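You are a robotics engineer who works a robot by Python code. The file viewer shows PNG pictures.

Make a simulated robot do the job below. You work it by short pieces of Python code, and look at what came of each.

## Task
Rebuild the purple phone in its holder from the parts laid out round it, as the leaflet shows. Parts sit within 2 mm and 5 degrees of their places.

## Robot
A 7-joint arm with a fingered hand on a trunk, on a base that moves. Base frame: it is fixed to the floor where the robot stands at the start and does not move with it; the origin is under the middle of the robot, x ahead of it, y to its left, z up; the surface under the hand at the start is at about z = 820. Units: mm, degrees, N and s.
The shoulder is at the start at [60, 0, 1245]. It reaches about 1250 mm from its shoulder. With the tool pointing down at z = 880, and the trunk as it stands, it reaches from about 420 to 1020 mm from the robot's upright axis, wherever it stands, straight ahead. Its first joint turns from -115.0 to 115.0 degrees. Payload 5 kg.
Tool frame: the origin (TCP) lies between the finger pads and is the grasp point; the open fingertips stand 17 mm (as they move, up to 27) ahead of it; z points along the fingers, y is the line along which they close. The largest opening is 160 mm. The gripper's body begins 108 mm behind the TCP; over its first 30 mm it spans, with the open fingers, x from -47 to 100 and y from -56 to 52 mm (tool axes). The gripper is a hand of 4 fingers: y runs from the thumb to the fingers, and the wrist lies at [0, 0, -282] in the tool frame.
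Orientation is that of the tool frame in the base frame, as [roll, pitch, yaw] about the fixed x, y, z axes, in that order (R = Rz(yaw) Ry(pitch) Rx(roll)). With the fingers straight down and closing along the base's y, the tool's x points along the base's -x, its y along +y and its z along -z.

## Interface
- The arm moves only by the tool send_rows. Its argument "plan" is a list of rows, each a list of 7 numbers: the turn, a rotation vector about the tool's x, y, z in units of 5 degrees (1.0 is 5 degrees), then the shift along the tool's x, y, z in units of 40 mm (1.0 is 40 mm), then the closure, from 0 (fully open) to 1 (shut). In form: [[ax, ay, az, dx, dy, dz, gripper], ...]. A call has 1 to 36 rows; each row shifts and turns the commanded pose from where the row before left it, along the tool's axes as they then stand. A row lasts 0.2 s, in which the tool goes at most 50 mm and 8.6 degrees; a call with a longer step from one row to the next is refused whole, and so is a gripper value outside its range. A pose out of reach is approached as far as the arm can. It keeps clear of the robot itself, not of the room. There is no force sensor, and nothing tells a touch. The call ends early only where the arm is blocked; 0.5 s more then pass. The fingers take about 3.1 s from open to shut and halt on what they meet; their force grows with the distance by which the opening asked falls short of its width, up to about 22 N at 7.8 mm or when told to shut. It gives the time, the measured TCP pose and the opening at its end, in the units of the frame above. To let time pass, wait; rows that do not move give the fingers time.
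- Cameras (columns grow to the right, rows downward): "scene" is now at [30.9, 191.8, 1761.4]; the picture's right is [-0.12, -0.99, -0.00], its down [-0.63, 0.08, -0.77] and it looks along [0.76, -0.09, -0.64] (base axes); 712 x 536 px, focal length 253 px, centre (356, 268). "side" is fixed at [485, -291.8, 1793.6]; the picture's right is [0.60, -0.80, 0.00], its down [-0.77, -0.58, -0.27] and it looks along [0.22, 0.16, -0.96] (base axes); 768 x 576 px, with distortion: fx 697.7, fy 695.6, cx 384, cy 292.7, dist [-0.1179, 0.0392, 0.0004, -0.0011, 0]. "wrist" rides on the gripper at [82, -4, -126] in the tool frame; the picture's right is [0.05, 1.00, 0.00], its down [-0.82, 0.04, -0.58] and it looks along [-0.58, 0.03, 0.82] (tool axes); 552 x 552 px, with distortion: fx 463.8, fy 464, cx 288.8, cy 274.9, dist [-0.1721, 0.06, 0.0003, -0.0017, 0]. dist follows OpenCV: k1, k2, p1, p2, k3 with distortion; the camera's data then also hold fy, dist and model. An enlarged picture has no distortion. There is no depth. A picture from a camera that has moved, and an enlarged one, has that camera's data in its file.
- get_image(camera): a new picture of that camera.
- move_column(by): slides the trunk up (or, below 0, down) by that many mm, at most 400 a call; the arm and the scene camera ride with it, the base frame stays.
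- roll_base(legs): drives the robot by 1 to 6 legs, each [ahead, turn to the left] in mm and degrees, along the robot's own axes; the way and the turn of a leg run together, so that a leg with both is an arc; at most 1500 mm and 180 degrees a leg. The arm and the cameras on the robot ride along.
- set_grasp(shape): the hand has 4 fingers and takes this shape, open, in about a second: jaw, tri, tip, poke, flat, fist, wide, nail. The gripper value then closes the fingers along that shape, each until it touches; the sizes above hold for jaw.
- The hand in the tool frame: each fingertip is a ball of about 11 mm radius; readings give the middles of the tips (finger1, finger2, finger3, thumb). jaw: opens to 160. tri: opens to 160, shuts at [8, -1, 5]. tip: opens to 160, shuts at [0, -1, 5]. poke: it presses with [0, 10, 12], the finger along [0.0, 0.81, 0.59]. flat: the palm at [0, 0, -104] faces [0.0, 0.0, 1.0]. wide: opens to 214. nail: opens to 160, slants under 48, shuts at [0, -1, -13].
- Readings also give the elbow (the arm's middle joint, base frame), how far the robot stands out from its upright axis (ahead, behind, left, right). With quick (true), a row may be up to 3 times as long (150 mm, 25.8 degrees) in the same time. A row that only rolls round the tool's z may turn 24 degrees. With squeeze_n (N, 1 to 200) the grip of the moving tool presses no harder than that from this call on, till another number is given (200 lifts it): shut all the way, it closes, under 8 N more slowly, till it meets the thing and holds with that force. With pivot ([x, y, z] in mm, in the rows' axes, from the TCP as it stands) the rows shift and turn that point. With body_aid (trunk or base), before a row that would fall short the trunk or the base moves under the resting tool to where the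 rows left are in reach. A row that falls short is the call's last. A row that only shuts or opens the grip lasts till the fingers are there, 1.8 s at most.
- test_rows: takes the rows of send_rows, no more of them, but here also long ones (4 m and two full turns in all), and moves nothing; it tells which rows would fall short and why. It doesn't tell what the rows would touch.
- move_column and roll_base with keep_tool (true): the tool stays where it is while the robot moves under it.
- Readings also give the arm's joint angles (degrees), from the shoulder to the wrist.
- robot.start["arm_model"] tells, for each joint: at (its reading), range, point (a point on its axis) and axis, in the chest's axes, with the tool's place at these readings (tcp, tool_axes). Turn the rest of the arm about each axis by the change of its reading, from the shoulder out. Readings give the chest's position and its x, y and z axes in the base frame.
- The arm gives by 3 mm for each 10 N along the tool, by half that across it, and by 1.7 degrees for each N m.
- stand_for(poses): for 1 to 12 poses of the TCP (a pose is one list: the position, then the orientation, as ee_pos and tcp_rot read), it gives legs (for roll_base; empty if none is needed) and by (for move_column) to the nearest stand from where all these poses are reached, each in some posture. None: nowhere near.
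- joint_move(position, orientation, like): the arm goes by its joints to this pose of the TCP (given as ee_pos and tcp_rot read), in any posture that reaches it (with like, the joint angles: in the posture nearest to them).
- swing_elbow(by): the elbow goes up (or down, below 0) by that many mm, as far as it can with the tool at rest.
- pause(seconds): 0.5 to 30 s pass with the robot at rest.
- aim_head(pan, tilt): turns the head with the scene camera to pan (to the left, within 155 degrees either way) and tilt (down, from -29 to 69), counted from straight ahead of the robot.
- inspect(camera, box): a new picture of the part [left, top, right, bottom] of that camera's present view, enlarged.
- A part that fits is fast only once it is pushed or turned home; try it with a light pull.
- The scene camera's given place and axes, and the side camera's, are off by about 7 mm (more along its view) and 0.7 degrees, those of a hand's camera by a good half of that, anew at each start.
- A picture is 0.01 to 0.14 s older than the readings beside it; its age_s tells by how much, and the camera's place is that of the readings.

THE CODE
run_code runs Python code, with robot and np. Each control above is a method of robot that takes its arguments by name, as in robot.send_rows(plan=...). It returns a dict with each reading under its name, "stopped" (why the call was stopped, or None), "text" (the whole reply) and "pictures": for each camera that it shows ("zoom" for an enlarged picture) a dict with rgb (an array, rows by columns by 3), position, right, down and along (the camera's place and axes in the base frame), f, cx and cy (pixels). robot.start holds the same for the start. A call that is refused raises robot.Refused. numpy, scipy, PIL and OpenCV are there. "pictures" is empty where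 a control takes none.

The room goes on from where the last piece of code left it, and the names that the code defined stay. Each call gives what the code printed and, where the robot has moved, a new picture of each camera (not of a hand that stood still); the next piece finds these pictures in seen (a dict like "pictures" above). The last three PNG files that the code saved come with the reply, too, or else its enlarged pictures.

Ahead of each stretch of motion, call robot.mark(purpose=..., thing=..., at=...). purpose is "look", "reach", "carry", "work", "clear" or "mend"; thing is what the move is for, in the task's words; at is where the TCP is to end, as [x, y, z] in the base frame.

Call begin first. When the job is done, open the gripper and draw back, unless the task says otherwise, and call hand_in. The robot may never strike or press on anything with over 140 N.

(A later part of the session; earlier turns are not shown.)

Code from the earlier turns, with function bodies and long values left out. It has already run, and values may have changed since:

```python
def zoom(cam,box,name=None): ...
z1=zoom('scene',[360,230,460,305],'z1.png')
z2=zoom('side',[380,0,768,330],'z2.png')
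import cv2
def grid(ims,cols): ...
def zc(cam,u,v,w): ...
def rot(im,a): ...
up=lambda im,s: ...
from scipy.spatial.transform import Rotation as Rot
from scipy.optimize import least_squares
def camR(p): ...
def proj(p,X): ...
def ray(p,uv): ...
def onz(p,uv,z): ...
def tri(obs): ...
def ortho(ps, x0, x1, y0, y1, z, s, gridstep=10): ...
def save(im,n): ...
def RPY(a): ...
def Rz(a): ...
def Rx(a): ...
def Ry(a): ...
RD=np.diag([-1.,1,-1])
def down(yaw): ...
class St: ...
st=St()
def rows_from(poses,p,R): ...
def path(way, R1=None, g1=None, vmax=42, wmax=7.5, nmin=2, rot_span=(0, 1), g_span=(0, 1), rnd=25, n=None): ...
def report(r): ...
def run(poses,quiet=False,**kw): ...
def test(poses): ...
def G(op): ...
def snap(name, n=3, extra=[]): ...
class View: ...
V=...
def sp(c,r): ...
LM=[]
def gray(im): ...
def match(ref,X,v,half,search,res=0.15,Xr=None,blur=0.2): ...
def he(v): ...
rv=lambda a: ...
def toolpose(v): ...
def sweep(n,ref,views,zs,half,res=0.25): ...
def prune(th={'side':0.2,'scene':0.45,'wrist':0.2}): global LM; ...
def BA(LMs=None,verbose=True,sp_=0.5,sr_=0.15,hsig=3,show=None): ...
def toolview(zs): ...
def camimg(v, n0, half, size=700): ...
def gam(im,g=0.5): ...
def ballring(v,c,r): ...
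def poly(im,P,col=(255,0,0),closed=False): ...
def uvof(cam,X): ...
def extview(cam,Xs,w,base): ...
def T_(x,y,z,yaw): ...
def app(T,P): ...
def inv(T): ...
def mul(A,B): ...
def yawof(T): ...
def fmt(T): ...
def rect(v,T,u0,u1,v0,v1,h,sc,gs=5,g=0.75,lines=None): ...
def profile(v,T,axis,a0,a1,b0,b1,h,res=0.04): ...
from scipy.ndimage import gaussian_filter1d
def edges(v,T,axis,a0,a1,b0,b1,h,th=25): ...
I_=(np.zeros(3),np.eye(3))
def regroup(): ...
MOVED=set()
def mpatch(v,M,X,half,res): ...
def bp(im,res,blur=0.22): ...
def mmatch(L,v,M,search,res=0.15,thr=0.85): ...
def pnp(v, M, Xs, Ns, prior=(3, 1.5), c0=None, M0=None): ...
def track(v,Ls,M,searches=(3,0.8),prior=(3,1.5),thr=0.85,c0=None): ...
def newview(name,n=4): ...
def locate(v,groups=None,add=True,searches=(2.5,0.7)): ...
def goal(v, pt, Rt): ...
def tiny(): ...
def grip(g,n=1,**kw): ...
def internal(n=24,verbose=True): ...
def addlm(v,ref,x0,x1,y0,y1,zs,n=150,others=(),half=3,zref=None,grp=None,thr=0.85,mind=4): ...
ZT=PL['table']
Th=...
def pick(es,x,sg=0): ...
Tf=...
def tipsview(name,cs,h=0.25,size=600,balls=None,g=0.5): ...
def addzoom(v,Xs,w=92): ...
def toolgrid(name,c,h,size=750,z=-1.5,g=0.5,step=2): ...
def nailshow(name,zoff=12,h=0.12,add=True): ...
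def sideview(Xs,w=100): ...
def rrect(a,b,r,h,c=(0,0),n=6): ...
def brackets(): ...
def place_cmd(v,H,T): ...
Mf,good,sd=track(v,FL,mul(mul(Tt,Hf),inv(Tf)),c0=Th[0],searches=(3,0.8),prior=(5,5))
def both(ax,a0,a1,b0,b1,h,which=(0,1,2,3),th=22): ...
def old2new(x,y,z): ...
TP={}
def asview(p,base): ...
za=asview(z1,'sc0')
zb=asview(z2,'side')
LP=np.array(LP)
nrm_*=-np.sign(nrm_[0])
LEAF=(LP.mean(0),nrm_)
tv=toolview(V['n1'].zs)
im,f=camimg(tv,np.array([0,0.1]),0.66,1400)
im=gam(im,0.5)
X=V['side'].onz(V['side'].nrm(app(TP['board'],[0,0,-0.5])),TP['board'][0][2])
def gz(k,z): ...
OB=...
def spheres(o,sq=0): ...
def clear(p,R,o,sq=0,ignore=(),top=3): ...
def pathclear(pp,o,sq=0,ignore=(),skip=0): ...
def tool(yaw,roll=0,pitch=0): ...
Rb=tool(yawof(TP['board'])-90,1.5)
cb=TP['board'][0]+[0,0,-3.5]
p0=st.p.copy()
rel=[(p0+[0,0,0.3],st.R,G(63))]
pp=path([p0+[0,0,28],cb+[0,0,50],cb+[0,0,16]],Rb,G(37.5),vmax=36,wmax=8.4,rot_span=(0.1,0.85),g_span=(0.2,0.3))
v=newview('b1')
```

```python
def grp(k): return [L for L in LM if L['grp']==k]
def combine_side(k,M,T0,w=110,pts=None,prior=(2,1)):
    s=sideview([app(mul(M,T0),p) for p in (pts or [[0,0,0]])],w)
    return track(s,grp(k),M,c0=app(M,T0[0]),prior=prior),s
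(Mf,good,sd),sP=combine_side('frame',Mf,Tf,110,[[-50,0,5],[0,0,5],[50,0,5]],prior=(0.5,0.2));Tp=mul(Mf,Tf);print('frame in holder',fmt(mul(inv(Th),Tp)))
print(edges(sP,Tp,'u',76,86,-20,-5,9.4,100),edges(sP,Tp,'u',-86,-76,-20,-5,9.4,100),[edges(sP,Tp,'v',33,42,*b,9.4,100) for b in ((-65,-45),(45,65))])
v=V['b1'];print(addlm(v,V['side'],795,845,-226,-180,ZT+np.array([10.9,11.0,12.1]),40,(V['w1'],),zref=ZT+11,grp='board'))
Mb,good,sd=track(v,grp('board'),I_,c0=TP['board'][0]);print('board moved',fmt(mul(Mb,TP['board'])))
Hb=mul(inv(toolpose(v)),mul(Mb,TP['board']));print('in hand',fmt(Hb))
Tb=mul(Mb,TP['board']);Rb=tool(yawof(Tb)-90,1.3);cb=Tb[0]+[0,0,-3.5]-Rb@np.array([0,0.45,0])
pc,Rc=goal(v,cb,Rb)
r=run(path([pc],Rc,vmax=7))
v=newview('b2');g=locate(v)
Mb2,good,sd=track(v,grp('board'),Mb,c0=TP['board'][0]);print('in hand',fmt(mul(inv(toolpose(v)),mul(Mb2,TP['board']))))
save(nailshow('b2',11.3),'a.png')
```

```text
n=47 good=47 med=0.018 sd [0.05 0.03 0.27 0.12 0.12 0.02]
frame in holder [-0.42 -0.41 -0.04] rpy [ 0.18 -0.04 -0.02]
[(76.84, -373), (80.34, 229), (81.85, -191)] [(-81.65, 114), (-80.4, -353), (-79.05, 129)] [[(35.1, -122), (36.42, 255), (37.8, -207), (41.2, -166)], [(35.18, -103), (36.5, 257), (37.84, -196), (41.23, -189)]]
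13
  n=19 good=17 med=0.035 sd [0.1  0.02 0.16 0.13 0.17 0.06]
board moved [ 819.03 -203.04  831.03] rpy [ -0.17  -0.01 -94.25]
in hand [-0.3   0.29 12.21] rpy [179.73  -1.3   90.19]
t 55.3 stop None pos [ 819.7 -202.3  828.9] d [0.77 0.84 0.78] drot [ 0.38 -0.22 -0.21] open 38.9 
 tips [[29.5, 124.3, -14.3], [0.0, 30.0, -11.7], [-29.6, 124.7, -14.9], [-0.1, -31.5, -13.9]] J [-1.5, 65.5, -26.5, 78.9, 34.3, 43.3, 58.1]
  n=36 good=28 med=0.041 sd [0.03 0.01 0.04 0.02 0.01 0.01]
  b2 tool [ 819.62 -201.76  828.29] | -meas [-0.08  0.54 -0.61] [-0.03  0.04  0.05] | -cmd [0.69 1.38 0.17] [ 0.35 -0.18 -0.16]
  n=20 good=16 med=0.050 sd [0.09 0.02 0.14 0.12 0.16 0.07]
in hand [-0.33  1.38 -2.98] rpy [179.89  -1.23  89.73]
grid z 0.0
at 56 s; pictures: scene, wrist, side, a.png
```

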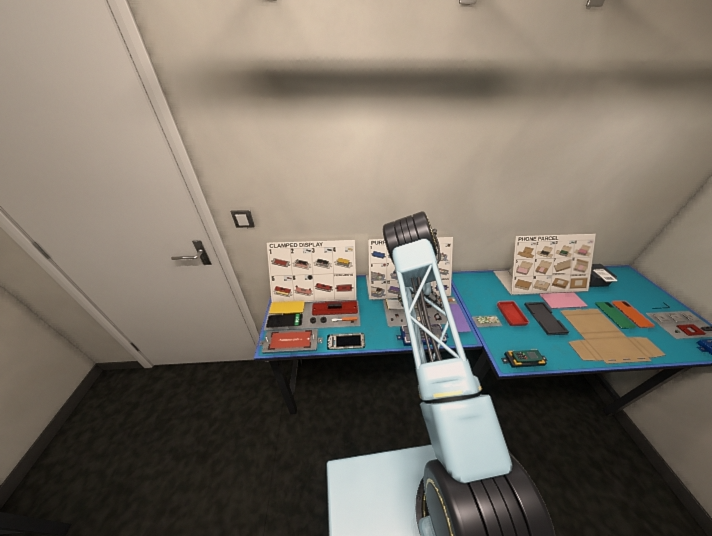

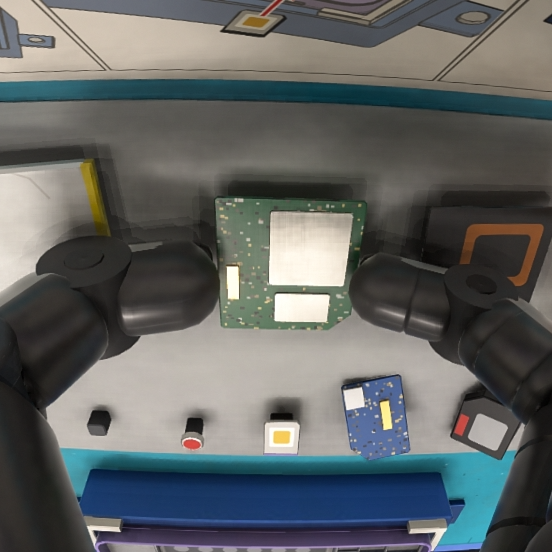

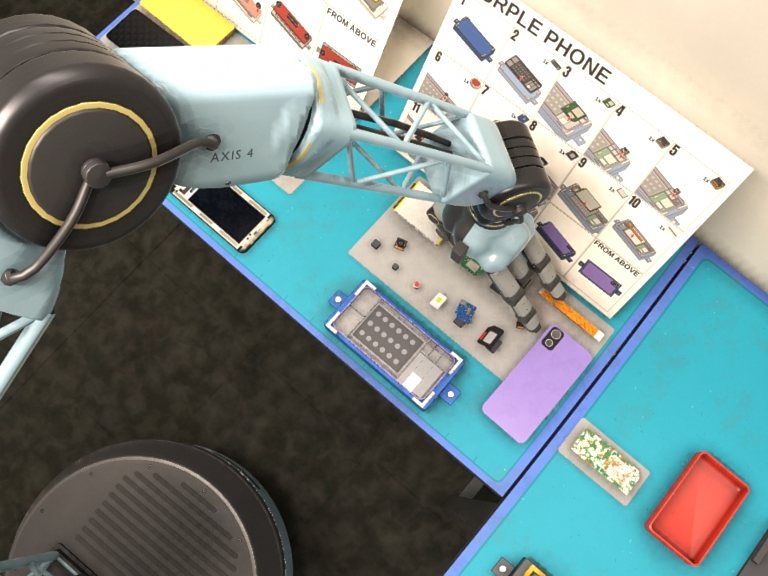

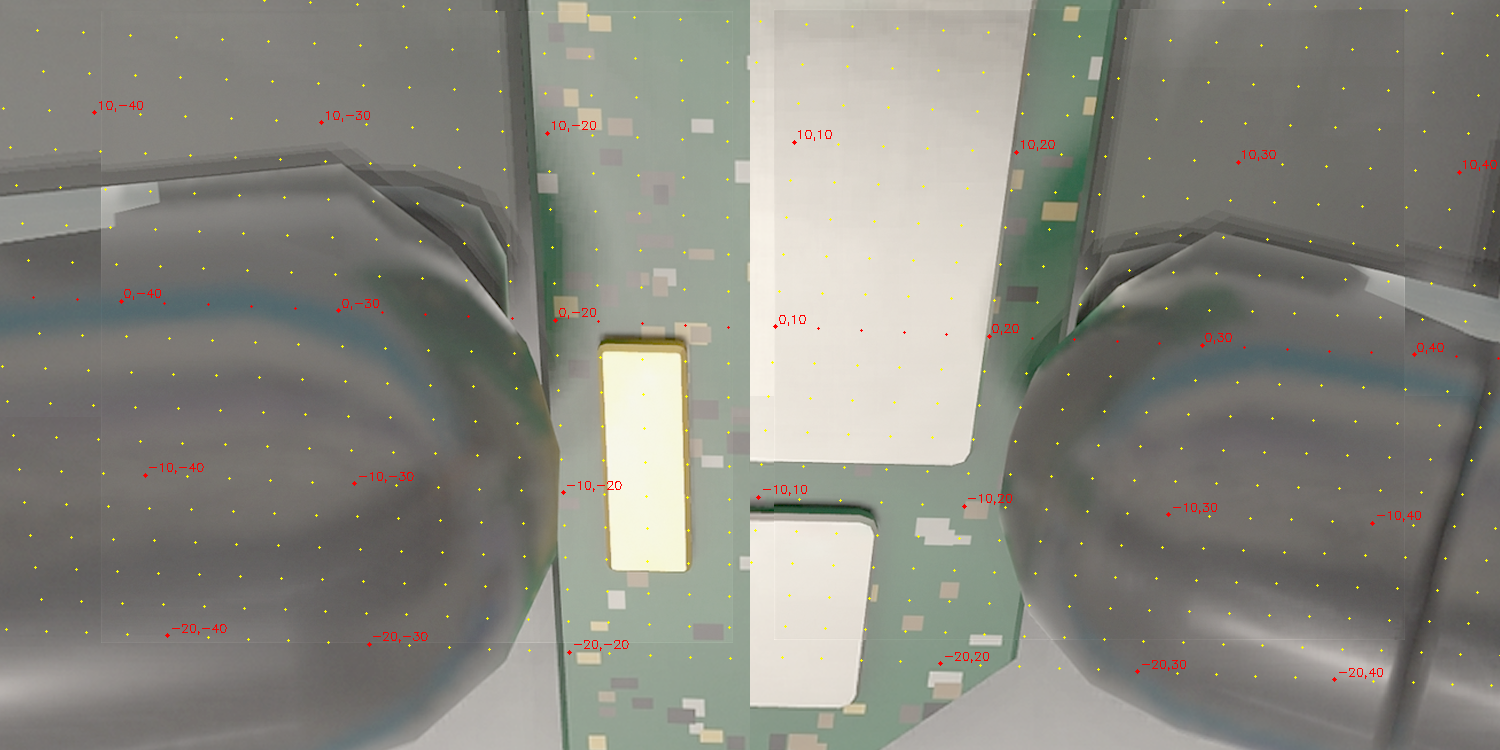

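```python
for nm in ('b1','b2'):
    v=V[nm];print(nm,[edges(v,TP['batt'],'u',38,48,*b,0,60) for b in ((10,14),(22,27))],edges(v,TP['batt'],'v',26,36,25,35,0,60))
print('side0',[edges(V['side'],TP['batt'],'u',38,48,*b,0,60) for b in ((10,14),(22,27))],edges(V['side'],TP['batt'],'v',26,36,25,35,0,60))
s2=sideview([TP['batt'][0],TP['board'][0],TP['cam2'][0]],110)
Tt=toolpose(V['b2'])
im,f=camimg(s2,s2.nrm(app(Tt,[0,-35,-10])),0.07,750)
tv=toolview(V['b2'].zs);im2,f=camimg(tv,tv.nrm(np.array([0,-45,-15.])),0.25,750)
tv=toolview(V['b1'].zs);im3,f=camimg(tv,tv.nrm(np.array([0,-45,-15.])),0.25,750)
im4,f=camimg(s2,s2.nrm(app(Tt,[0,120,-10])),0.07,750)
save(grid([gam(im,0.7),gam(im4,0.7),gam(im3),gam(im2)],2),'a.png')
```

```text
b1 [[(38.25, -109), (40.35, -75), (41.47, -61), (42.64, -204), (43.05, 73)], [(38.11, -92), (40.21, -148), (41.34, -108), (42.5, -181)]] [(29.07, -207), (30.4, -109), (31.24, -312), (32.45, 106)]
b2 [[(40.0, -106), (44.07, -156), (44.49, 72)], [(39.85, -115), (42.08, -91), (43.15, -102), (43.97, -148)]] [(30.46, -70), (31.5, -64)]
side0 [[(38.38, -159), (40.48, -102), (41.84, -187)], [(38.19, -153), (40.34, -103), (41.69, -202)]] [(29.1, -202), (29.75, -210)]
at 56 s; pictures: a.png
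```

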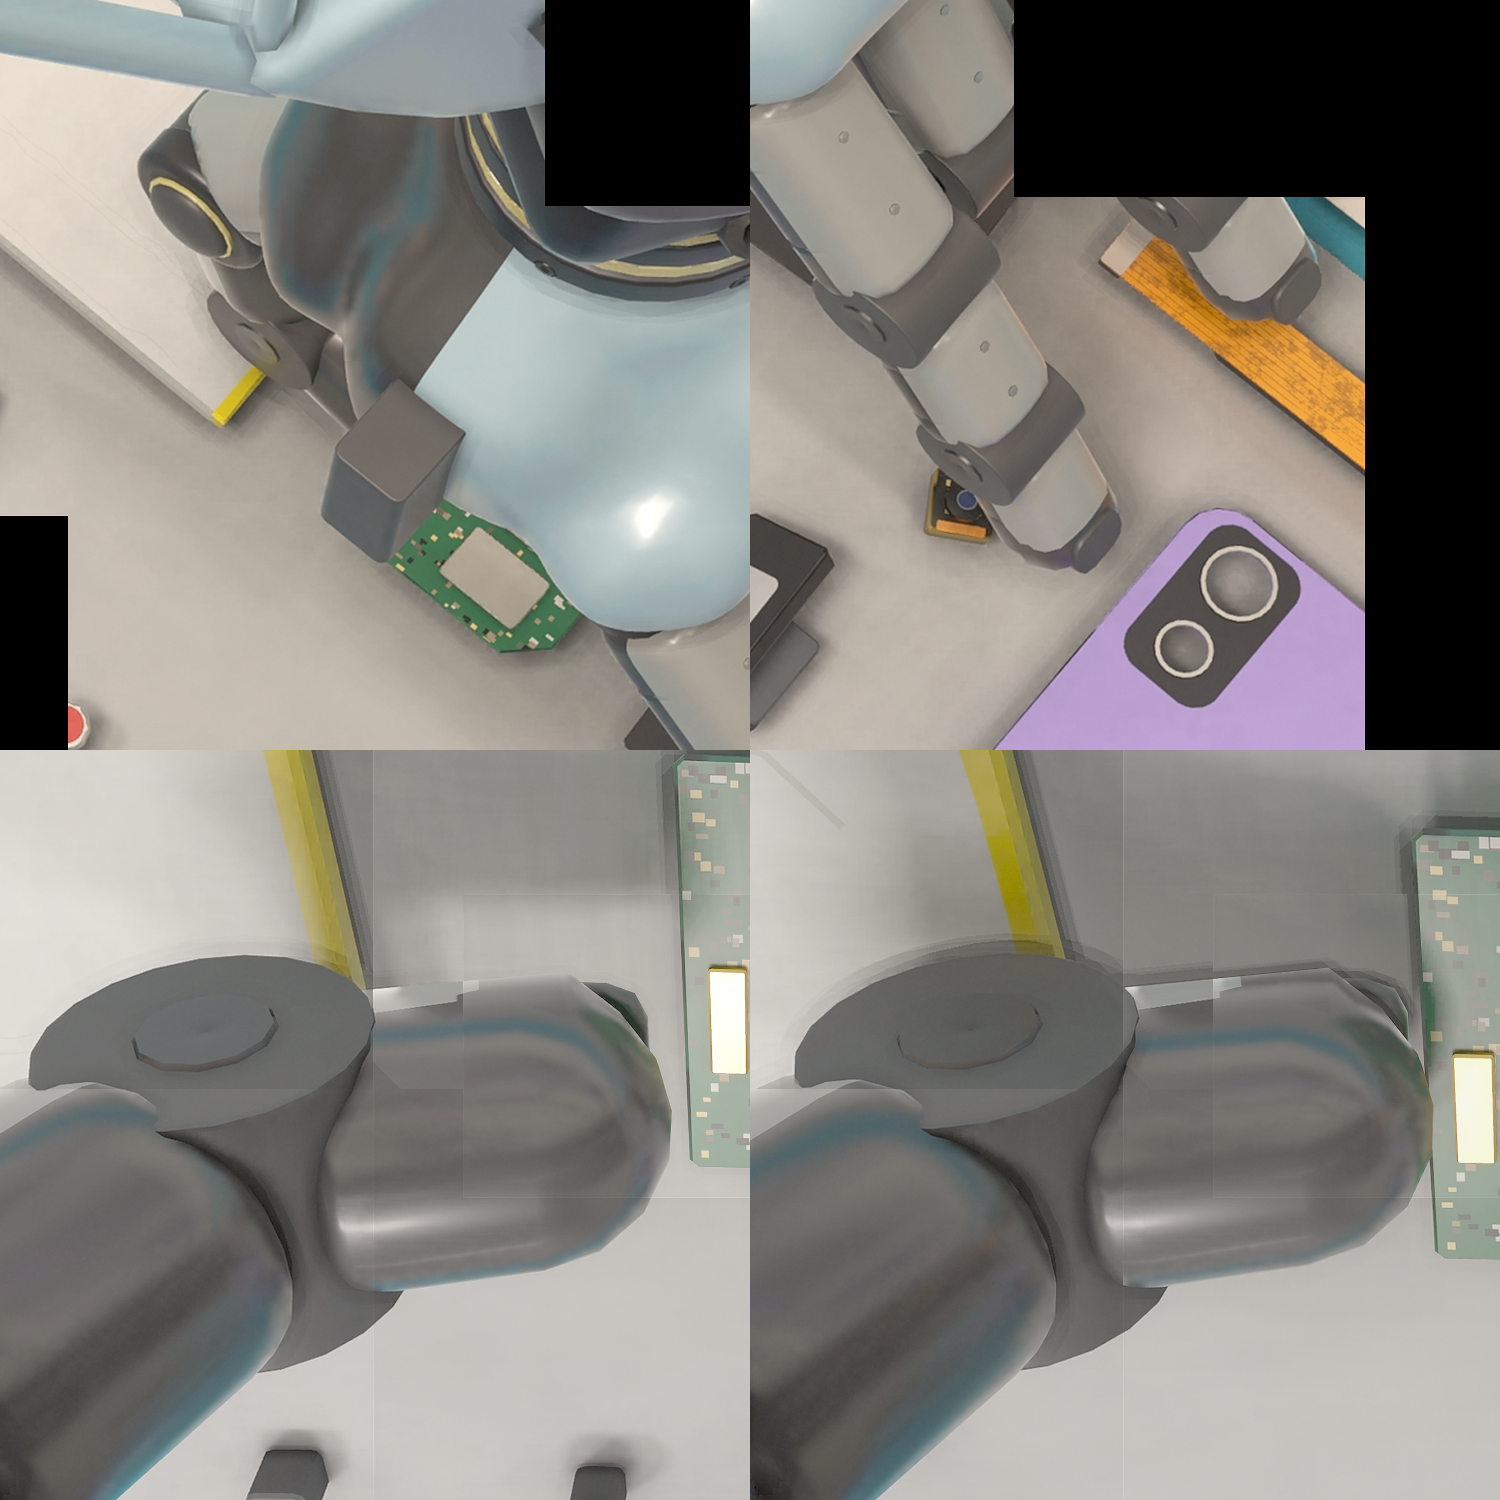

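```python
def pix2n(n0,half,size,uv): return n0+(np.array(uv,float)-(size-1)/2)*2*half/size
def hitx(C,d,x): return C+d*(x-C[0])/d[0]
Ti=inv(Tt)
ns=pix2n(s2.nrm(app(Tt,[0,-35,-10])),0.07,750,(260,341));ds=Ti[1]@s2.ray(ns);Cs=app(Ti,s2.C)
tv=toolview(V['b2'].zs);nw=pix2n(tv.nrm(np.array([0,-45,-15.])),0.25,750,(967-750,1027-750));dw=tv.ray(nw)
for w in (10,11,12,13,14,15,16): print(w,np.round(hitx(Cs,ds,-w),1),np.round(hitx(tv.C,dw,w),1))
print('batt side now',[edges(s2,TP['batt'],'v',-36,-26,*b,0,50) for b in ((-35,-25),(-5,5),(28,36))])
print('batt side 0  ',[edges(V['side'],TP['batt'],'v',-36,-26,*b,0,50) for b in ((-35,-25),(-5,5),(28,36))])
print(np.round(app(inv(TP['batt']),s2.C)))
tv=toolview(V['b1'].zs);im3,f=camimg(tv,tv.nrm(np.array([0,45,-15.])),0.25,750)
save(gam(im3),'a.png')
```

```text
10 [-10.  -54.9 -13. ] [ 10.  -56.4 -15.5]
11 [-11.  -54.3 -16. ] [ 11.  -55.6 -17. ]
12 [-12.  -53.7 -19. ] [ 12.  -54.8 -18.5]
13 [-13.  -53.2 -22. ] [ 13.  -54.1 -20. ]
14 [-14.  -52.6 -25. ] [ 14.  -53.3 -21.4]
15 [-15. -52. -28.] [ 15.  -52.6 -22.9]
16 [-16.  -51.4 -31. ] [ 16.  -51.8 -24.4]
batt side now [[(-27.99, 59)], [(-29.24, 91), (-28.42, 50), (-27.15, 109)], [(-30.55, 118), (-28.44, 95)]]
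batt side 0   [[(-31.02, 121), (-28.92, 215)], [(-30.74, 138), (-28.62, 206)], [(-30.39, 146), (-29.57, 54), (-28.27, 205)]]
[ 193. -336.  952.]
at 56 s; pictures: a.png
```

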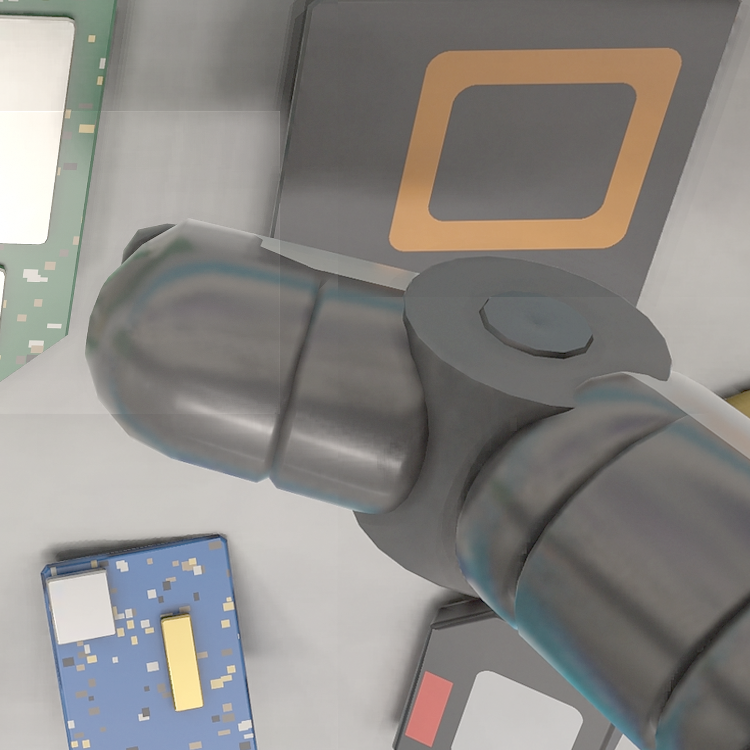

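```python
tv=toolview(V['b1'].zs);dw=tv.ray(pix2n(tv.nrm(np.array([0,45,-15.])),0.25,750,(536,323)));print([np.round(hitx(tv.C,dw,w),1) for w in (10.5,11.5)])
R1=Rot.from_rotvec(-st.R[:,0]*-0.6,degrees=True).as_matrix()@st.R
print('finger-side slope before/after',np.degrees(st.R[2,1]),np.degrees(R1[2,1]))
p0=st.p+st.R@np.array([0,0.4,0])+[0,0,-0.5]
robot.mark(purpose='carry',thing='main board',at=[628,-243,856])
r=run([(p0,R1,st.g),(p0,R1,1.0),(p0+[0,0,4],R1,1.0),(p0+[0,0,11],R1,1.0),(p0+[0,0,16],R1,1.0)],squeeze_n=3)
MOVED|={'board','batt'}
v=newview('b3');g=locate(v);Tt=toolpose(v)
Hb=mul(inv(toolpose(V['b2'])),mul(Mb2,TP['board']))
Mb3,good,sd=track(v,grp('board'),mul(mul(Tt,(Hb[0]+[0,-0.8,0.5],Hb[1])),inv(TP['board'])),c0=Tt[0],searches=(3,1.5,0.8),prior=(3,4));Hb=mul(inv(Tt),mul(Mb3,TP['board']));print('in hand',fmt(Hb))
save(nailshow('b3',11.3),'a.png')
```

```text
[array([ 10.5,  54.4, -20.8]), array([ 11.5,  53.6, -22.2])]
finger-side slope before/after 1.4954729932696054 0.8956071313199876
t 58.3 stop None pos [ 818.9 -204.5  843.7] d [-0.   -0.96  0.07] drot [-0.22 -0.17 -0.21] open 24.1 
 tips [[29.6, 120.0, -10.5], [-0.3, 21.4, -11.7], [-30.1, 123.1, -13.4], [-0.3, -24.2, -14.4]] J [-1.6, 64.2, -26.8, 79.5, 33.9, 44.0, 58.1]
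  n=13 good=8 med=0.095 sd [0.04 0.06 0.09 0.05 0.04 0.03]
  b3 tool [ 818.86 -203.97  843.07] | -meas [-0.04  0.53 -0.63] [ 0.19 -0.04  0.03] | -cmd [-0.05 -0.42 -0.56] [-0.03 -0.22 -0.18]
too few 0
in hand [-0.33  0.58 -2.48] rpy [179.89  -1.23  89.73]
grid z 0.0
at 59 s; pictures: scene, wrist, side, a.png
```

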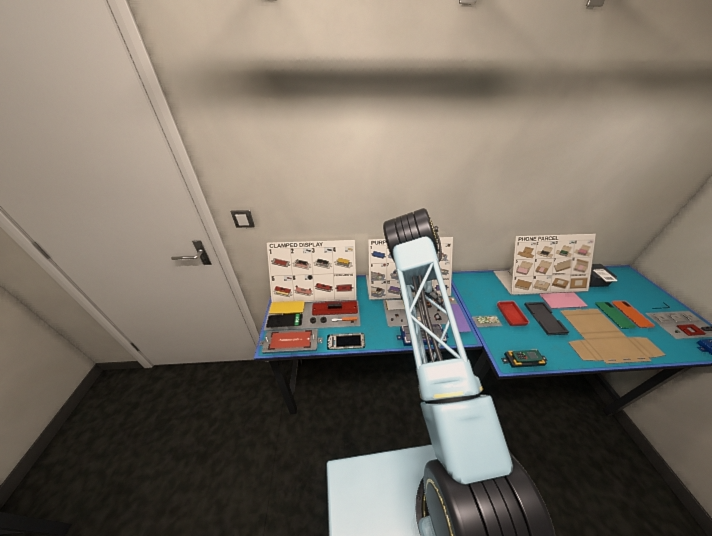

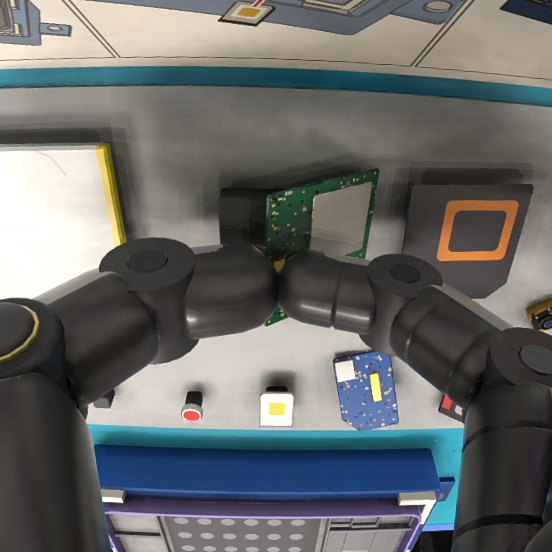

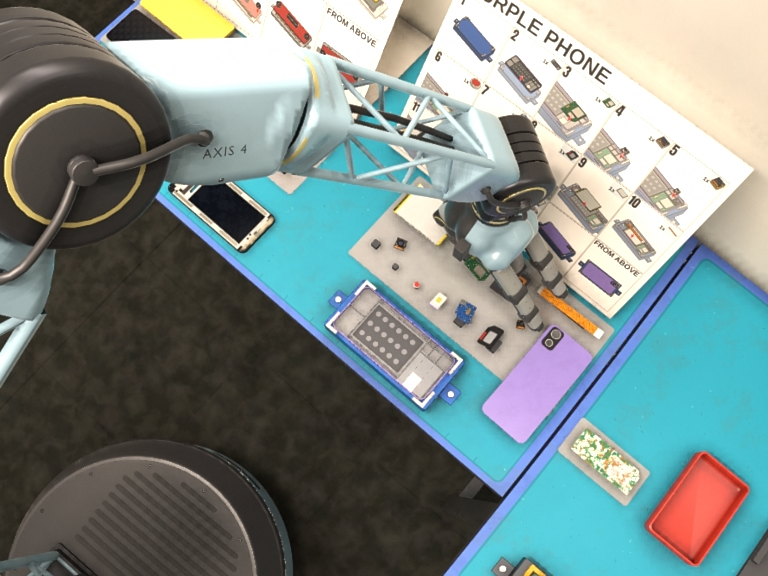

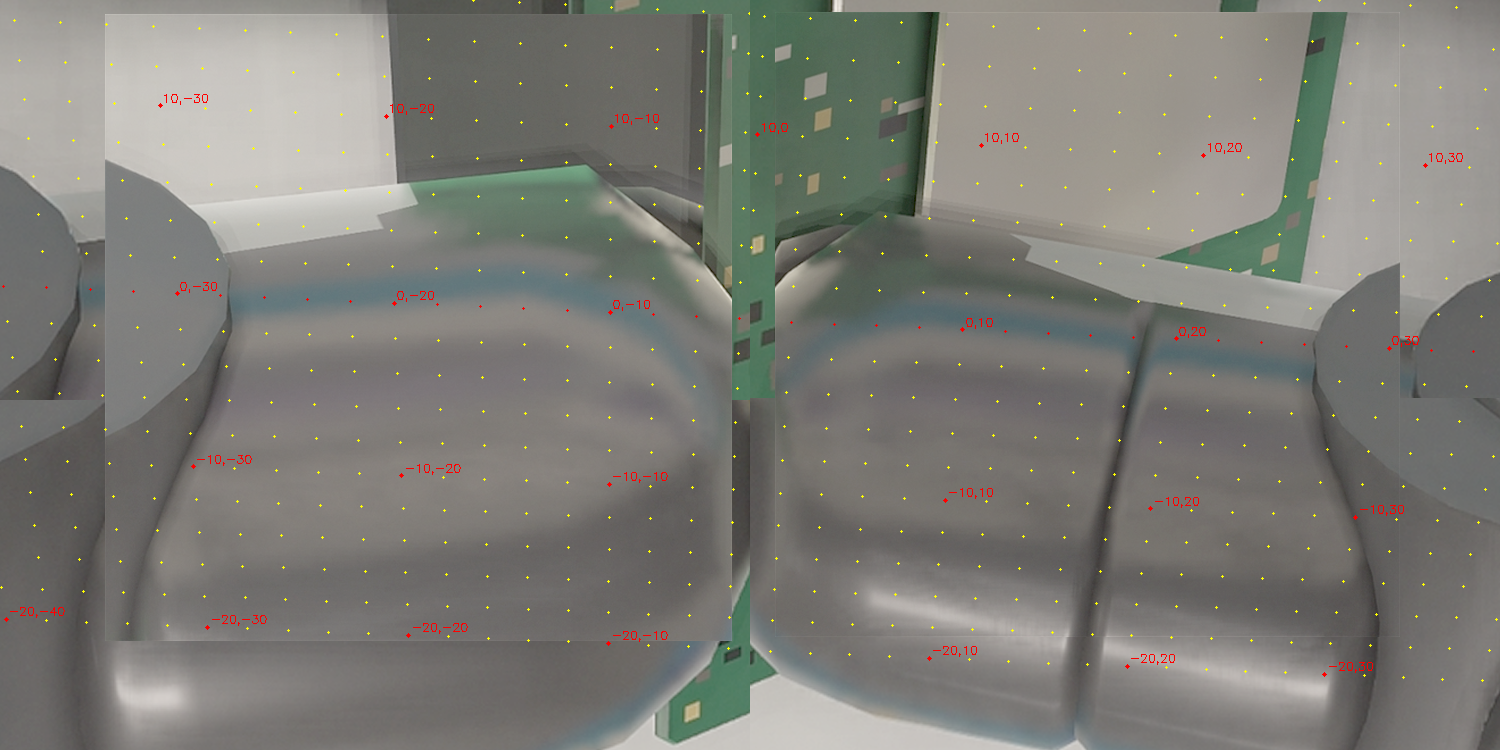

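```python
r=robot.get_image(camera='wrist');print(r['text'])
st.last=dict(st.last,**{k:r[k] for k in ('ee_pos','tcp_rot','fingertips','opening') if k in r})
v=newview('b4');g=locate(v);Tt=toolpose(v)
addzoom(v,[app(Tt,[5,0,0])])
s3=sideview([TP['board'][0]+[0,-10,0]],80)
tv=toolview(v.zs);im,f=camimg(tv,tv.nrm(np.array([0,5,8.])),0.24,900)
im2,f2=camimg(s3,s3.nrm(TP['board'][0]+[0,-10,0]),0.04,900)
save(np.hstack([gam(im,0.6),gam(im2,0.7)]),'a.png')
```

```text
taken
  n=13 good=11 med=0.077 sd [0.04 0.06 0.09 0.04 0.04 0.03]
  b4 tool [ 818.87 -203.91  843.11] | -meas [-0.03  0.59 -0.59] [ 0.18 -0.06  0.05] | -cmd [-0.03 -0.36 -0.52] [-0.04 -0.24 -0.16]
at 59 s; pictures: a.png
```

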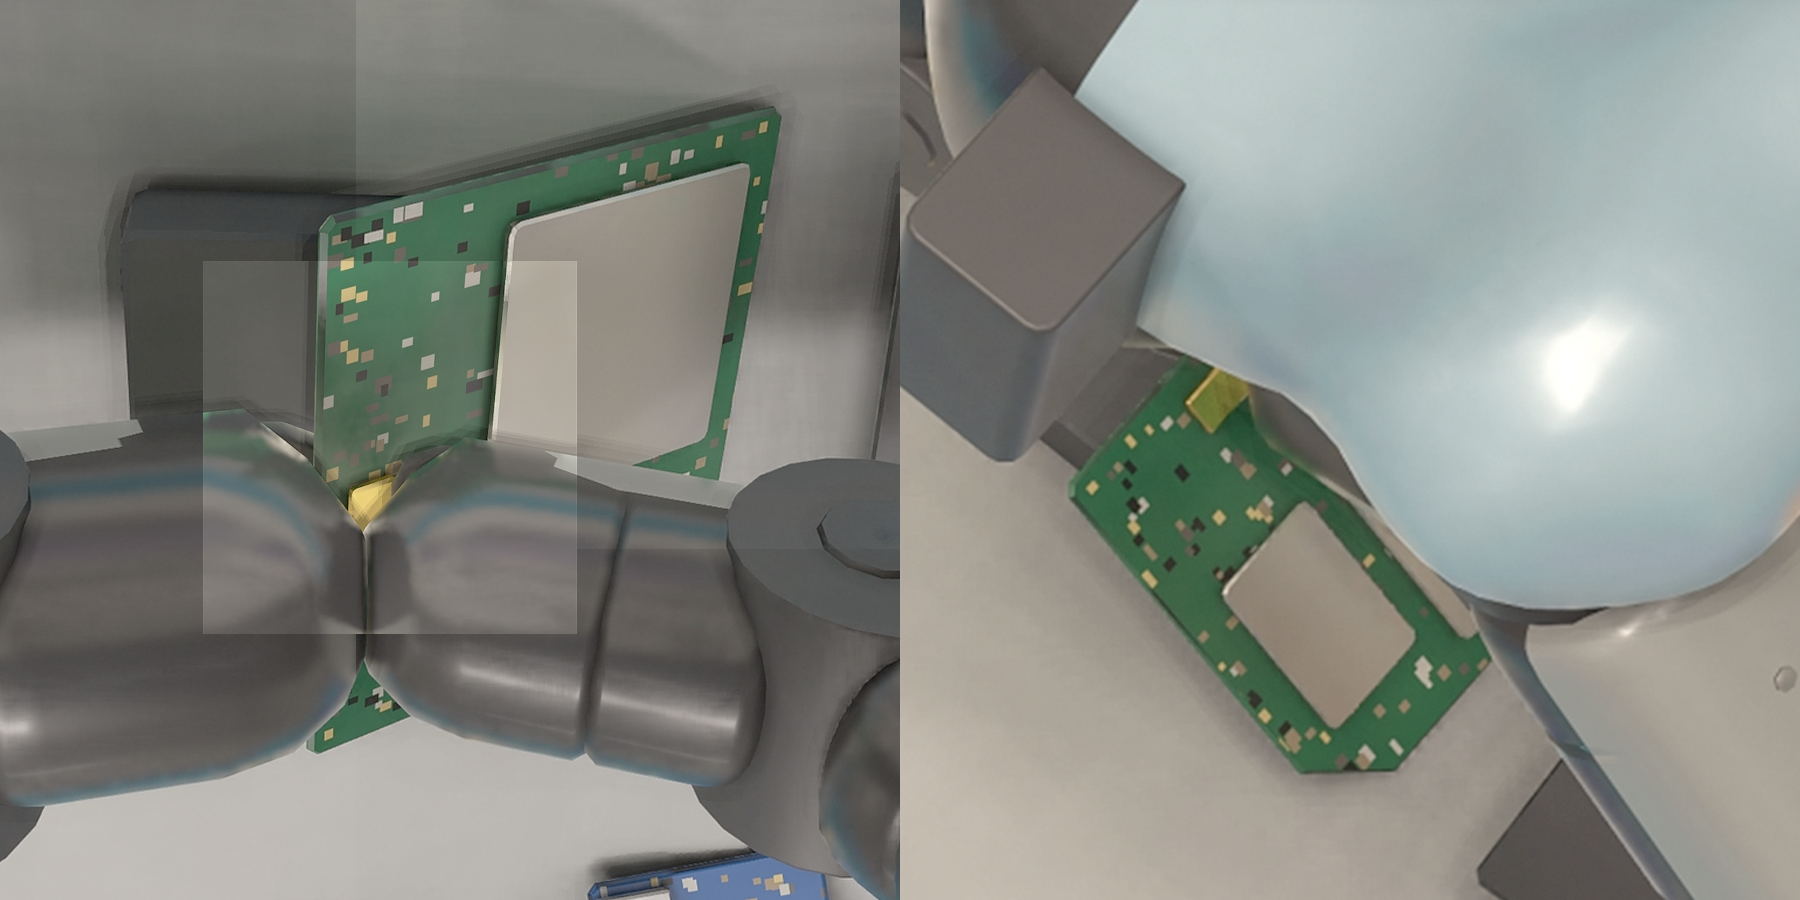

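```python
def fitpts(obs,T0,prior=(50,50)):
    # obs: (view, local point, normalised point)
    def mk(x): return (T0[0]+x[:3],rv(x[3:])@T0[1])
    def f(x):
        T=mk(x);return np.r_[np.concatenate([(v.nrm(app(T,P))-n)*np.linalg.norm(T[0]-v.C)/0.15 for v,P,n in obs]),x[:3]/prior[0],x[3:]/prior[1]]
    so=least_squares(f,np.zeros(6),loss='soft_l1');print('  fit res',np.round(np.abs(so.fun[:-6]).reshape(-1,2).max(1)*0.15,2));return mk(so.x)
n0=tv.nrm(np.array([0,5,8.]));W_=lambda uv:pix2n(n0,0.24,900,uv);n1_=s3.nrm(TP['board'][0]+[0,-10,0]);S_=lambda uv:pix2n(n1_,0.04,900,(uv[0]-900,uv[1]))
obs=[(v,[-21.6,24.25,0],W_((327,218))),(v,[21.6,24.25,0],W_((783,108))),(v,[-21.6,-24.25,0],W_((313,757))),(v,[-5.9,21,1.1],W_((513,222))),(v,[17.9,21,1.1],W_((751,165))),(v,[17.9,-4.7,1.1],W_((706,443))),(s3,[-21.6,-24.25,0],S_((1066,491))),(s3,[-3.8,-19.7,1.1],S_((1223,596))),(s3,[13.9,-19.7,1.1],S_((1336,730))),(s3,[13.9,-7.8,1.1],S_((1418,637)))]
Tb=fitpts(obs,(TP['board'][0]+[0,-10,0],TP['board'][1]@Ry(28)));print(fmt(Tb))
Mb,good,sd=track(v,grp('board'),mul(Tb,inv(TP['board'])),c0=Tb[0],searches=(1.5,0.8),prior=(1,2),thr=0.75);Tb=mul(Mb,TP['board']);print(fmt(Tb))
for P in ([-21.6,24,-1],[-21.6,-24,-1],[21.6,24,-1],[21.6,-17,-1],[-21.6,0,-1],[-21.6,0,0],[-17,-2,0.9]): 
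    W=app(Tb,P);print(P,'world',np.round(W-[0,0,ZT],1),'tool',np.round(app(inv(Tt),W),1))
save(rect(v,TP['board'],-30,30,-30,30,-1,12,g=0.5),'a.png')
```

```text
fit res [0.14 0.23 0.34 0.05 0.2  0.29 0.22 0.04 0.4  0.21]
[ 818.55 -216.49  834.37] rpy [ -0.89  33.77 -95.21]
  n=7 good=4 med=0.143 sd [0.43 0.09 0.72 0.5  0.56 0.38]
[ 818.82 -216.63  835.12] rpy [ -0.18  32.9  -95.34]
[-21.6, 24, -1] world [ 844.5 -200.2   25.5] tool [25.2 -5.7 -2.9]
[-21.6, -24, -1] world [ 796.7 -195.8   25.6] tool [-22.8  -6.2  -3.1]
[21.6, 24, -1] world [ 841.1 -236.3    2. ] tool [24.7 30.2 21.2]
[21.6, -17, -1] world [ 800.2 -232.6    2.2] tool [-16.3  29.7  21. ]
[-21.6, 0, -1] world [ 820.6 -198.    25.6] tool [ 1.2 -5.9 -3. ]
[-21.6, 0, 0] world [ 820.5 -198.6   26.4] tool [ 1.2 -5.4 -3.8]
[-17, -2, 0.9] world [ 818.1 -202.7   24.7] tool [-0.8 -1.1 -2. ]
at 59 s; pictures: a.png
```

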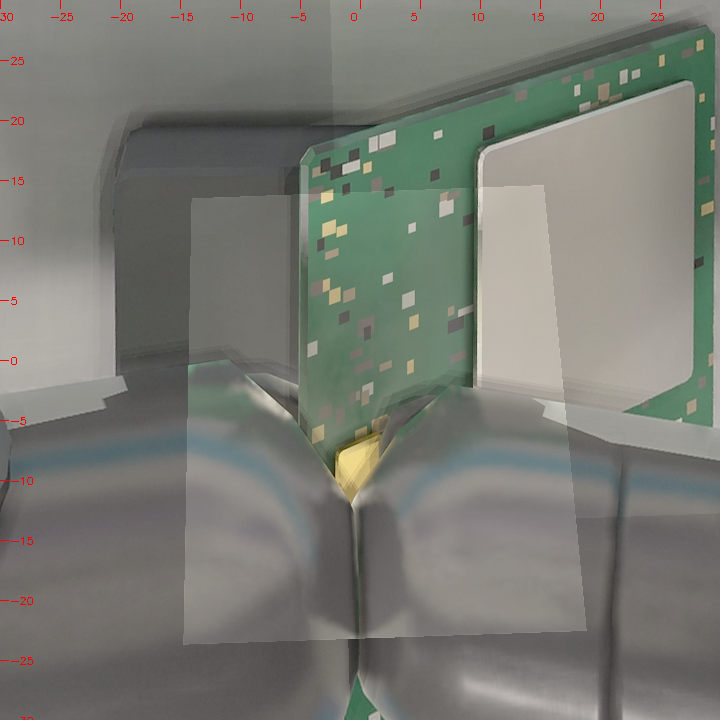

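```python
def boardfit(v,T,thr=0.7,prior=(1.5,3),searches=(2.5,1.2,0.7),k='board'):
    M,good,sd=track(v,grp(k),mul(T,inv(TP[k])),c0=T[0],searches=searches,prior=prior,thr=thr);return mul(M,TP[k])
ud=TP['board'][1][:,0]
robot.mark(purpose='mend',thing='main board',at=[820,-188,833])
p0=st.p.copy();pp=[]
for a in (30,26,22.5):
    pp.append((p0-ud*43.2*(np.cos(np.radians(a))-np.cos(np.radians(33.5)))+[0,0,43.2*(np.sin(np.radians(a))-np.sin(np.radians(33.5)))],st.R,1.0))
r=run(pp)
v=newview('b5');g=locate(v);Tt=toolpose(v)
low=app(Tb,[21.6,0,-1]);low[2]=ZT+1.3;R_=Rz(-95.3)@Ry(22.5);Tg=(low-R_@np.array([21.6,0,-1]),R_)
Tb=boardfit(v,Tg);print(fmt(Tb))
def bshow(v,Tb):
    Tt=toolpose(v)
    for P in ([21.6,0,-1],[-21.6,0,-1]):
        W=app(Tb,P);print(P,'stand axes',np.round(app(inv(TP['board']),W)+[0,0,10.9],1),'tool',np.round(app(inv(Tt),W),1))
    tv=toolview(v.zs);im,f=camimg(tv,tv.nrm(np.array([0,5,3.])),0.26,900);im=gam(im,0.6)
    poly(im,f(app(mul(inv(Tt),Tb),np.array([[-21.6,-24.25,0],[-21.6,24.25,0],[21.6,24.25,0],[21.6,-17.5,0],[14.8,-24.25,0]]))),(255,0,0),True);return im
save(bshow(v,Tb),'a.png')
```

```text
t 60.5 stop None pos [ 819.7 -200.9  835.7] d [ 0.51 -1.23 -0.62] drot [-0.22 -0.17 -0.21] open 0.0 
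 tips [[30.1, 110.5, -4.0], [0.5, 6.6, -11.8], [-30.3, 111.6, -4.4], [-0.3, -12.7, -12.5]] J [-1.8, 64.8, -26.6, 79.3, 34.0, 43.6, 58.3]
  n=12 good=9 med=0.052 sd [0.04 0.04 0.07 0.04 0.03 0.02]
  b5 tool [ 819.48 -199.3   835.89] | -meas [-0.22  1.6   0.19] [ 0.15 -0.09  0.09] | -cmd [ 0.29  0.37 -0.43] [-0.07 -0.26 -0.12]
  n=8 good=4 med=0.121 sd [0.32 0.08 0.53 0.38 0.43 0.21]
[ 818.95 -215.34  830.15] rpy [ -0.31  21.26 -92.47]
[21.6, 0, -1] stand axes [32.   1.2  0.9] tool [ 1.4 35.5 15.1]
[-21.6, 0, -1] stand axes [-8.2  0.  16.6] tool [ 0.  -4.4 -1.2]
at 60 s; pictures: scene, wrist, side, a.png
```

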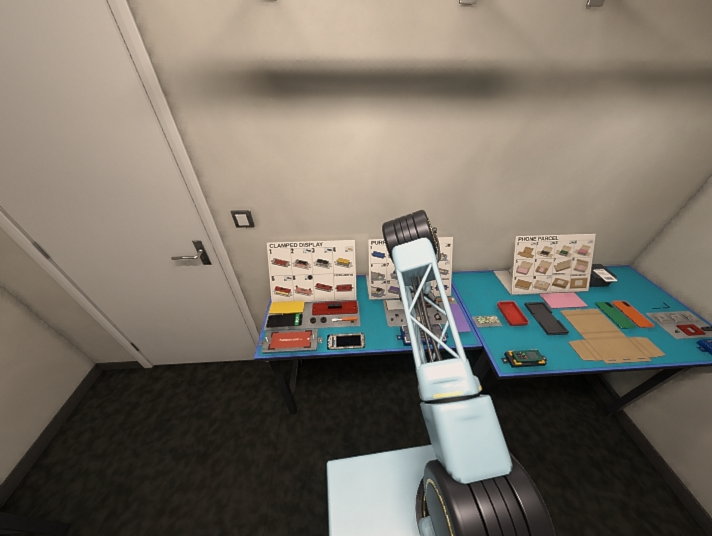

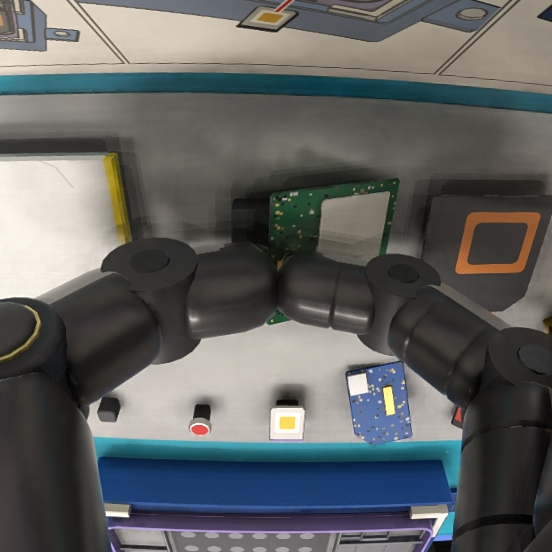

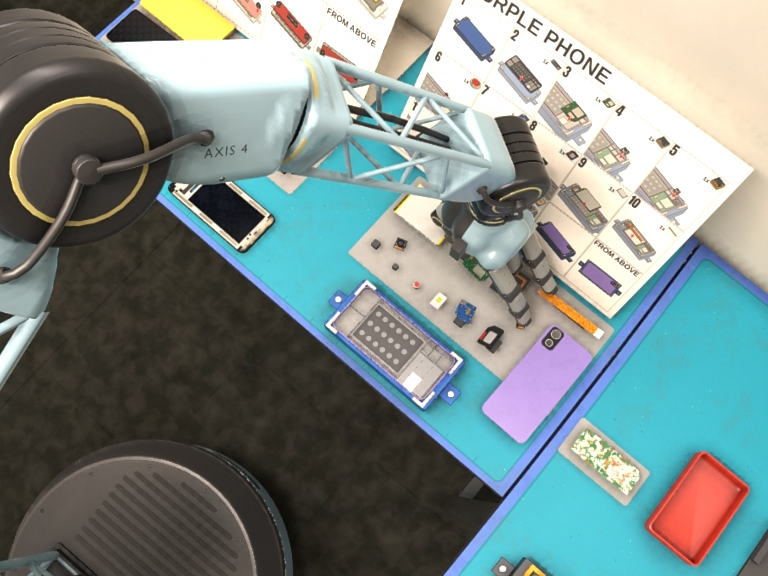

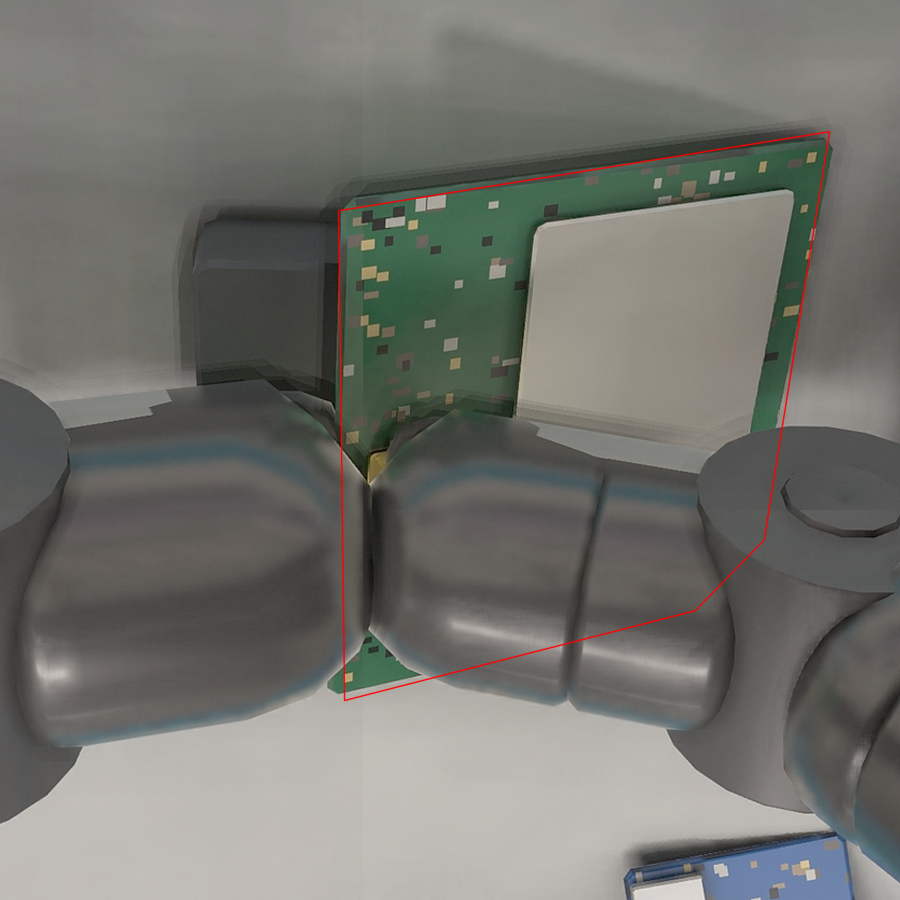

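```python
def seg_samples(segs,step=1.0):
    P=[];D=[];N=[]
    for s_ in segs:
        a,b=np.array(s_[0],float),np.array(s_[1],float);L=np.linalg.norm(b-a);n=max(2,int(L/step))
        for t in (np.arange(n)+.5)/n: P.append(a+(b-a)*t);D.append((b-a)/L)
    return np.array(P),np.array(D)
def loop(pts,h,trim=0.8):
    out=[];pts=[np.array([p[0],p[1],h],float) for p in pts]
    for a,b in zip(pts,pts[1:]+pts[:1]):
        d=(b-a)/np.linalg.norm(b-a);out.append((a+d*trim,b-d*trim))
    return out
def box2(u0,u1,v0,v1,h,trim=0.8): return loop([(u0,v0),(u1,v0),(u1,v1),(u0,v1)],h,trim)
def handmask(v,X):
    # True where the line of sight to X passes through the two pinching fingers (capsule model)
    if v.kind!='wrist': return np.zeros(len(X),bool)
    Ti=inv(toolpose(v));C=app(Ti,v.C);d=app(Ti,X)-C;L=np.linalg.norm(d,axis=1);d/=L[:,None];m=np.zeros(len(X),bool)
    tp=np.array(v.info['tips'],float)
    for c,sg,r in ((tp[1],1,11.8),(tp[3],-1,13.8)):
        sl=np.clip((4-c[2])/17,0,1);al=np.radians(20+sl*(46 if sg>0 else 55));c=c*[0,1,1]
        for t in np.linspace(0,24,7):
            q=c+t*np.array([0,sg*np.sin(al),-np.cos(al)])-C;s_=d@q;m|=(np.linalg.norm(q-d*s_[:,None],axis=1)<r+1.8*t/24)&(s_<L+6)
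        for t in np.linspace(0,40,5):
            q=c+24*np.array([0,sg*np.sin(al),-np.cos(al)])+t*np.array([0,sg*0.35,-0.94])-C;s_=d@q;m|=np.linalg.norm(q-d*s_[:,None],axis=1)<r+3
    return m
def edgefit(views,segs,T,ranges=(1.5,0.8,0.4,0.25),prior=(2,4),step=0.8,th=12,planar=False,verbose=True,extra=None):
    P,D=seg_samples(segs,step);T0=T
    for rg in ranges:
        obs=[]
        for v in views:
            X=app(T,P);Dw=D@T[1].T;ray_=X-v.C;ray_/=np.linalg.norm(ray_,axis=1)[:,None]
            Nw=np.cross(Dw,ray_);Nw/=np.linalg.norm(Nw,axis=1)[:,None]
            res_=0.04;o=np.arange(-rg-0.3,rg+0.3+1e-6,res_);pr=0
            for a in (-0.25,0,0.25):
                im,ok=v.sample(X[:,None]+Nw[:,None]*o[None,:,None]+Dw[:,None]*a);pr=pr+im.astype(float)/3
            g=np.linalg.norm(gaussian_filter1d(pr,2.0,axis=1,order=1),axis=2)/res_/1.73
            w=np.exp(-0.5*(o/(rg*0.8))**2)*(np.abs(o)<=rg);i=(np.sqrt(g)*w*np.r_['1',np.zeros((len(g),1)),(g[:,1:-1]>=g[:,2:])&(g[:,1:-1]>=g[:,:-2]),np.zeros((len(g),1))]).argmax(1);i=np.clip(i,1,len(o)-2);j=np.arange(len(i))
            den=g[j,i-1]-2*g[j,i]+g[j,i+1];off=o[i]+res_*np.clip(0.5*(g[j,i-1]-g[j,i+1])/np.where(den<0,den,-1),-1,1)
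            k=(g[j,i]>th)&ok.all(1)&~handmask(v,X)&(np.abs(off)<=rg)
            Xo=X+Nw*off[:,None];ro=Xo-v.C;Np=np.cross(Dw,ro);Np/=np.linalg.norm(Np,axis=1)[:,None]
            obs.append((P[k],Np[k],v.C))
        def mk(x):
            if planar: return (T0[0]+[x[0],x[1],0],rv([0,0,x[5]])@T0[1])
            return (T0[0]+x[:3],rv(x[3:])@T0[1])
        sc=max(0.05,rg/5)
        def f(x):
            Tn=mk(x);e=np.concatenate([((app(Tn,p)-C)*n).sum(1) for p,n,C in obs])/sc
            return np.r_[np.sign(e)*np.sqrt(np.log1p(e*e))*0.5,x[:3]/prior[0],x[3:]/prior[1],[] if extra is None else extra(Tn)]
        x0=np.r_[T[0]-T0[0],Rot.from_matrix(T[1]@T0[1].T).as_rotvec(degrees=True)];so=least_squares(f,x0);T=mk(so.x)
    e=[np.abs(((app(T,p)-C)*n).sum(1)) for p,n,C in obs]
    if verbose: print('  edgefit n',[len(a) for a in e],'inl',[int((a<0.08).sum()) for a in e],'sd',np.round(np.sqrt(np.diag(np.linalg.inv(so.jac.T@so.jac))),2))
    return T
def overlay(v,T,segs,half,size=900,g=0.6,c=None,more=()):
    im,f=camimg(v,v.nrm(T[0] if c is None else c),half/np.linalg.norm(T[0]-v.C),size);im=gam(im,g)
    for a,b in segs: poly(im,f(app(T,np.array([a,b]))),(255,0,0))
    for T2,sg in more:
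        for a,b in sg: poly(im,f(app(T2,np.array([a,b]))),(0,255,0))
    return im
Tb0=mul(Mb2,TP['board']);vb=V['b2']
for nm in ('b1','b2'):
    v=V[nm];print(nm,np.round(app(inv(TP['board']),v.C)))
    print(' can u',edges(v,TP['board'],'u',-8,-4,8,18,1.1,80),edges(v,TP['board'],'u',16,20,8,18,1.1,80),'v',edges(v,TP['board'],'v',19,23,0,12,1.1,80),edges(v,TP['board'],'v',-9,-3,0,12,1.1,80),edges(v,TP['board'],'v',-22,-18,0,10,1.1,80))
    print(' pcb',edges(v,TP['board'],'u',-23,-20,14,22,0,40),edges(v,TP['board'],'u',20,23,14,22,0,40),edges(v,TP['board'],'v',22.5,26,-10,10,0,40),edges(v,TP['board'],'v',-26,-22.5,-10,10,0,40))
v=V['side'];print('side can u',edges(v,TP['board'],'u',-8,-4,8,18,1.1,80),edges(v,TP['board'],'u',16,20,8,18,1.1,80),'v',edges(v,TP['board'],'v',19,23,0,12,1.1,80),edges(v,TP['board'],'v',-9,-3,0,12,1.1,80),edges(v,TP['board'],'v',-22,-18,0,10,1.1,80))
print(' small can u',edges(v,TP['board'],'u',-6,-2,-17,-10,1.1,80),edges(v,TP['board'],'u',12,16,-17,-10,1.1,80),'conn',edges(v,TP['board'],'u',-21,-13,-8,0,0.9,80),edges(v,TP['board'],'v',-13,4,-18,-16,0.9,80))
s4=sideview([[830,-320,830],[790,-310,830]],90)
save(np.hstack([camimg(s4,s4.nrm([808,-320,830]),0.06,750)[0],camimg(V['side'],s4.nrm([808,-320,830]),0.06,750)[0]]),'a.png')
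```

```text
b1 [ -6.  81. 132.]
 can u [(-5.96, -130), (-5.72, 726)] [(17.77, -664), (18.0, 88)] v [(20.84, -388), (21.22, -496), (21.5, 139)] [(-8.12, -577), (-7.7, -459), (-7.37, 179), (-4.64, 657)] [(-19.65, 585)]
 pcb [(-22.87, -79), (-21.66, -78), (-21.32, 239)] [(20.88, 76), (21.37, -166), (21.66, 42)] [(24.17, -265), (24.8, -100)] [(-24.25, -142)]
b2 [ -5.  82. 117.]
 can u [(-5.96, -136), (-5.72, 668)] [(17.73, -441)] v [(21.23, -540), (21.74, 106)] [(-8.14, -474), (-7.69, -433), (-6.97, 109), (-4.65, 626)] [(-19.66, 545)]
 pcb [(-22.76, -69), (-21.33, 358)] [(20.88, 83), (21.36, -208), (21.67, -51), (21.9, 51), (22.62, 47)] [(24.16, -144), (24.81, -92)] [(-24.21, -155)]
side can u [(-5.71, 309)] [(17.85, -247)] v [(20.85, -243)] [(-8.12, -346), (-4.91, 251)] [(-19.86, 250)]
 small can u [(-3.67, 345)] [(13.88, -336)] conn [(-18.72, 220), (-15.12, -260)] [(-12.65, 96), (-11.43, -108), (-10.84, 206), (1.74, -137), (2.4, -157)]
at 60 s; pictures: a.png
```

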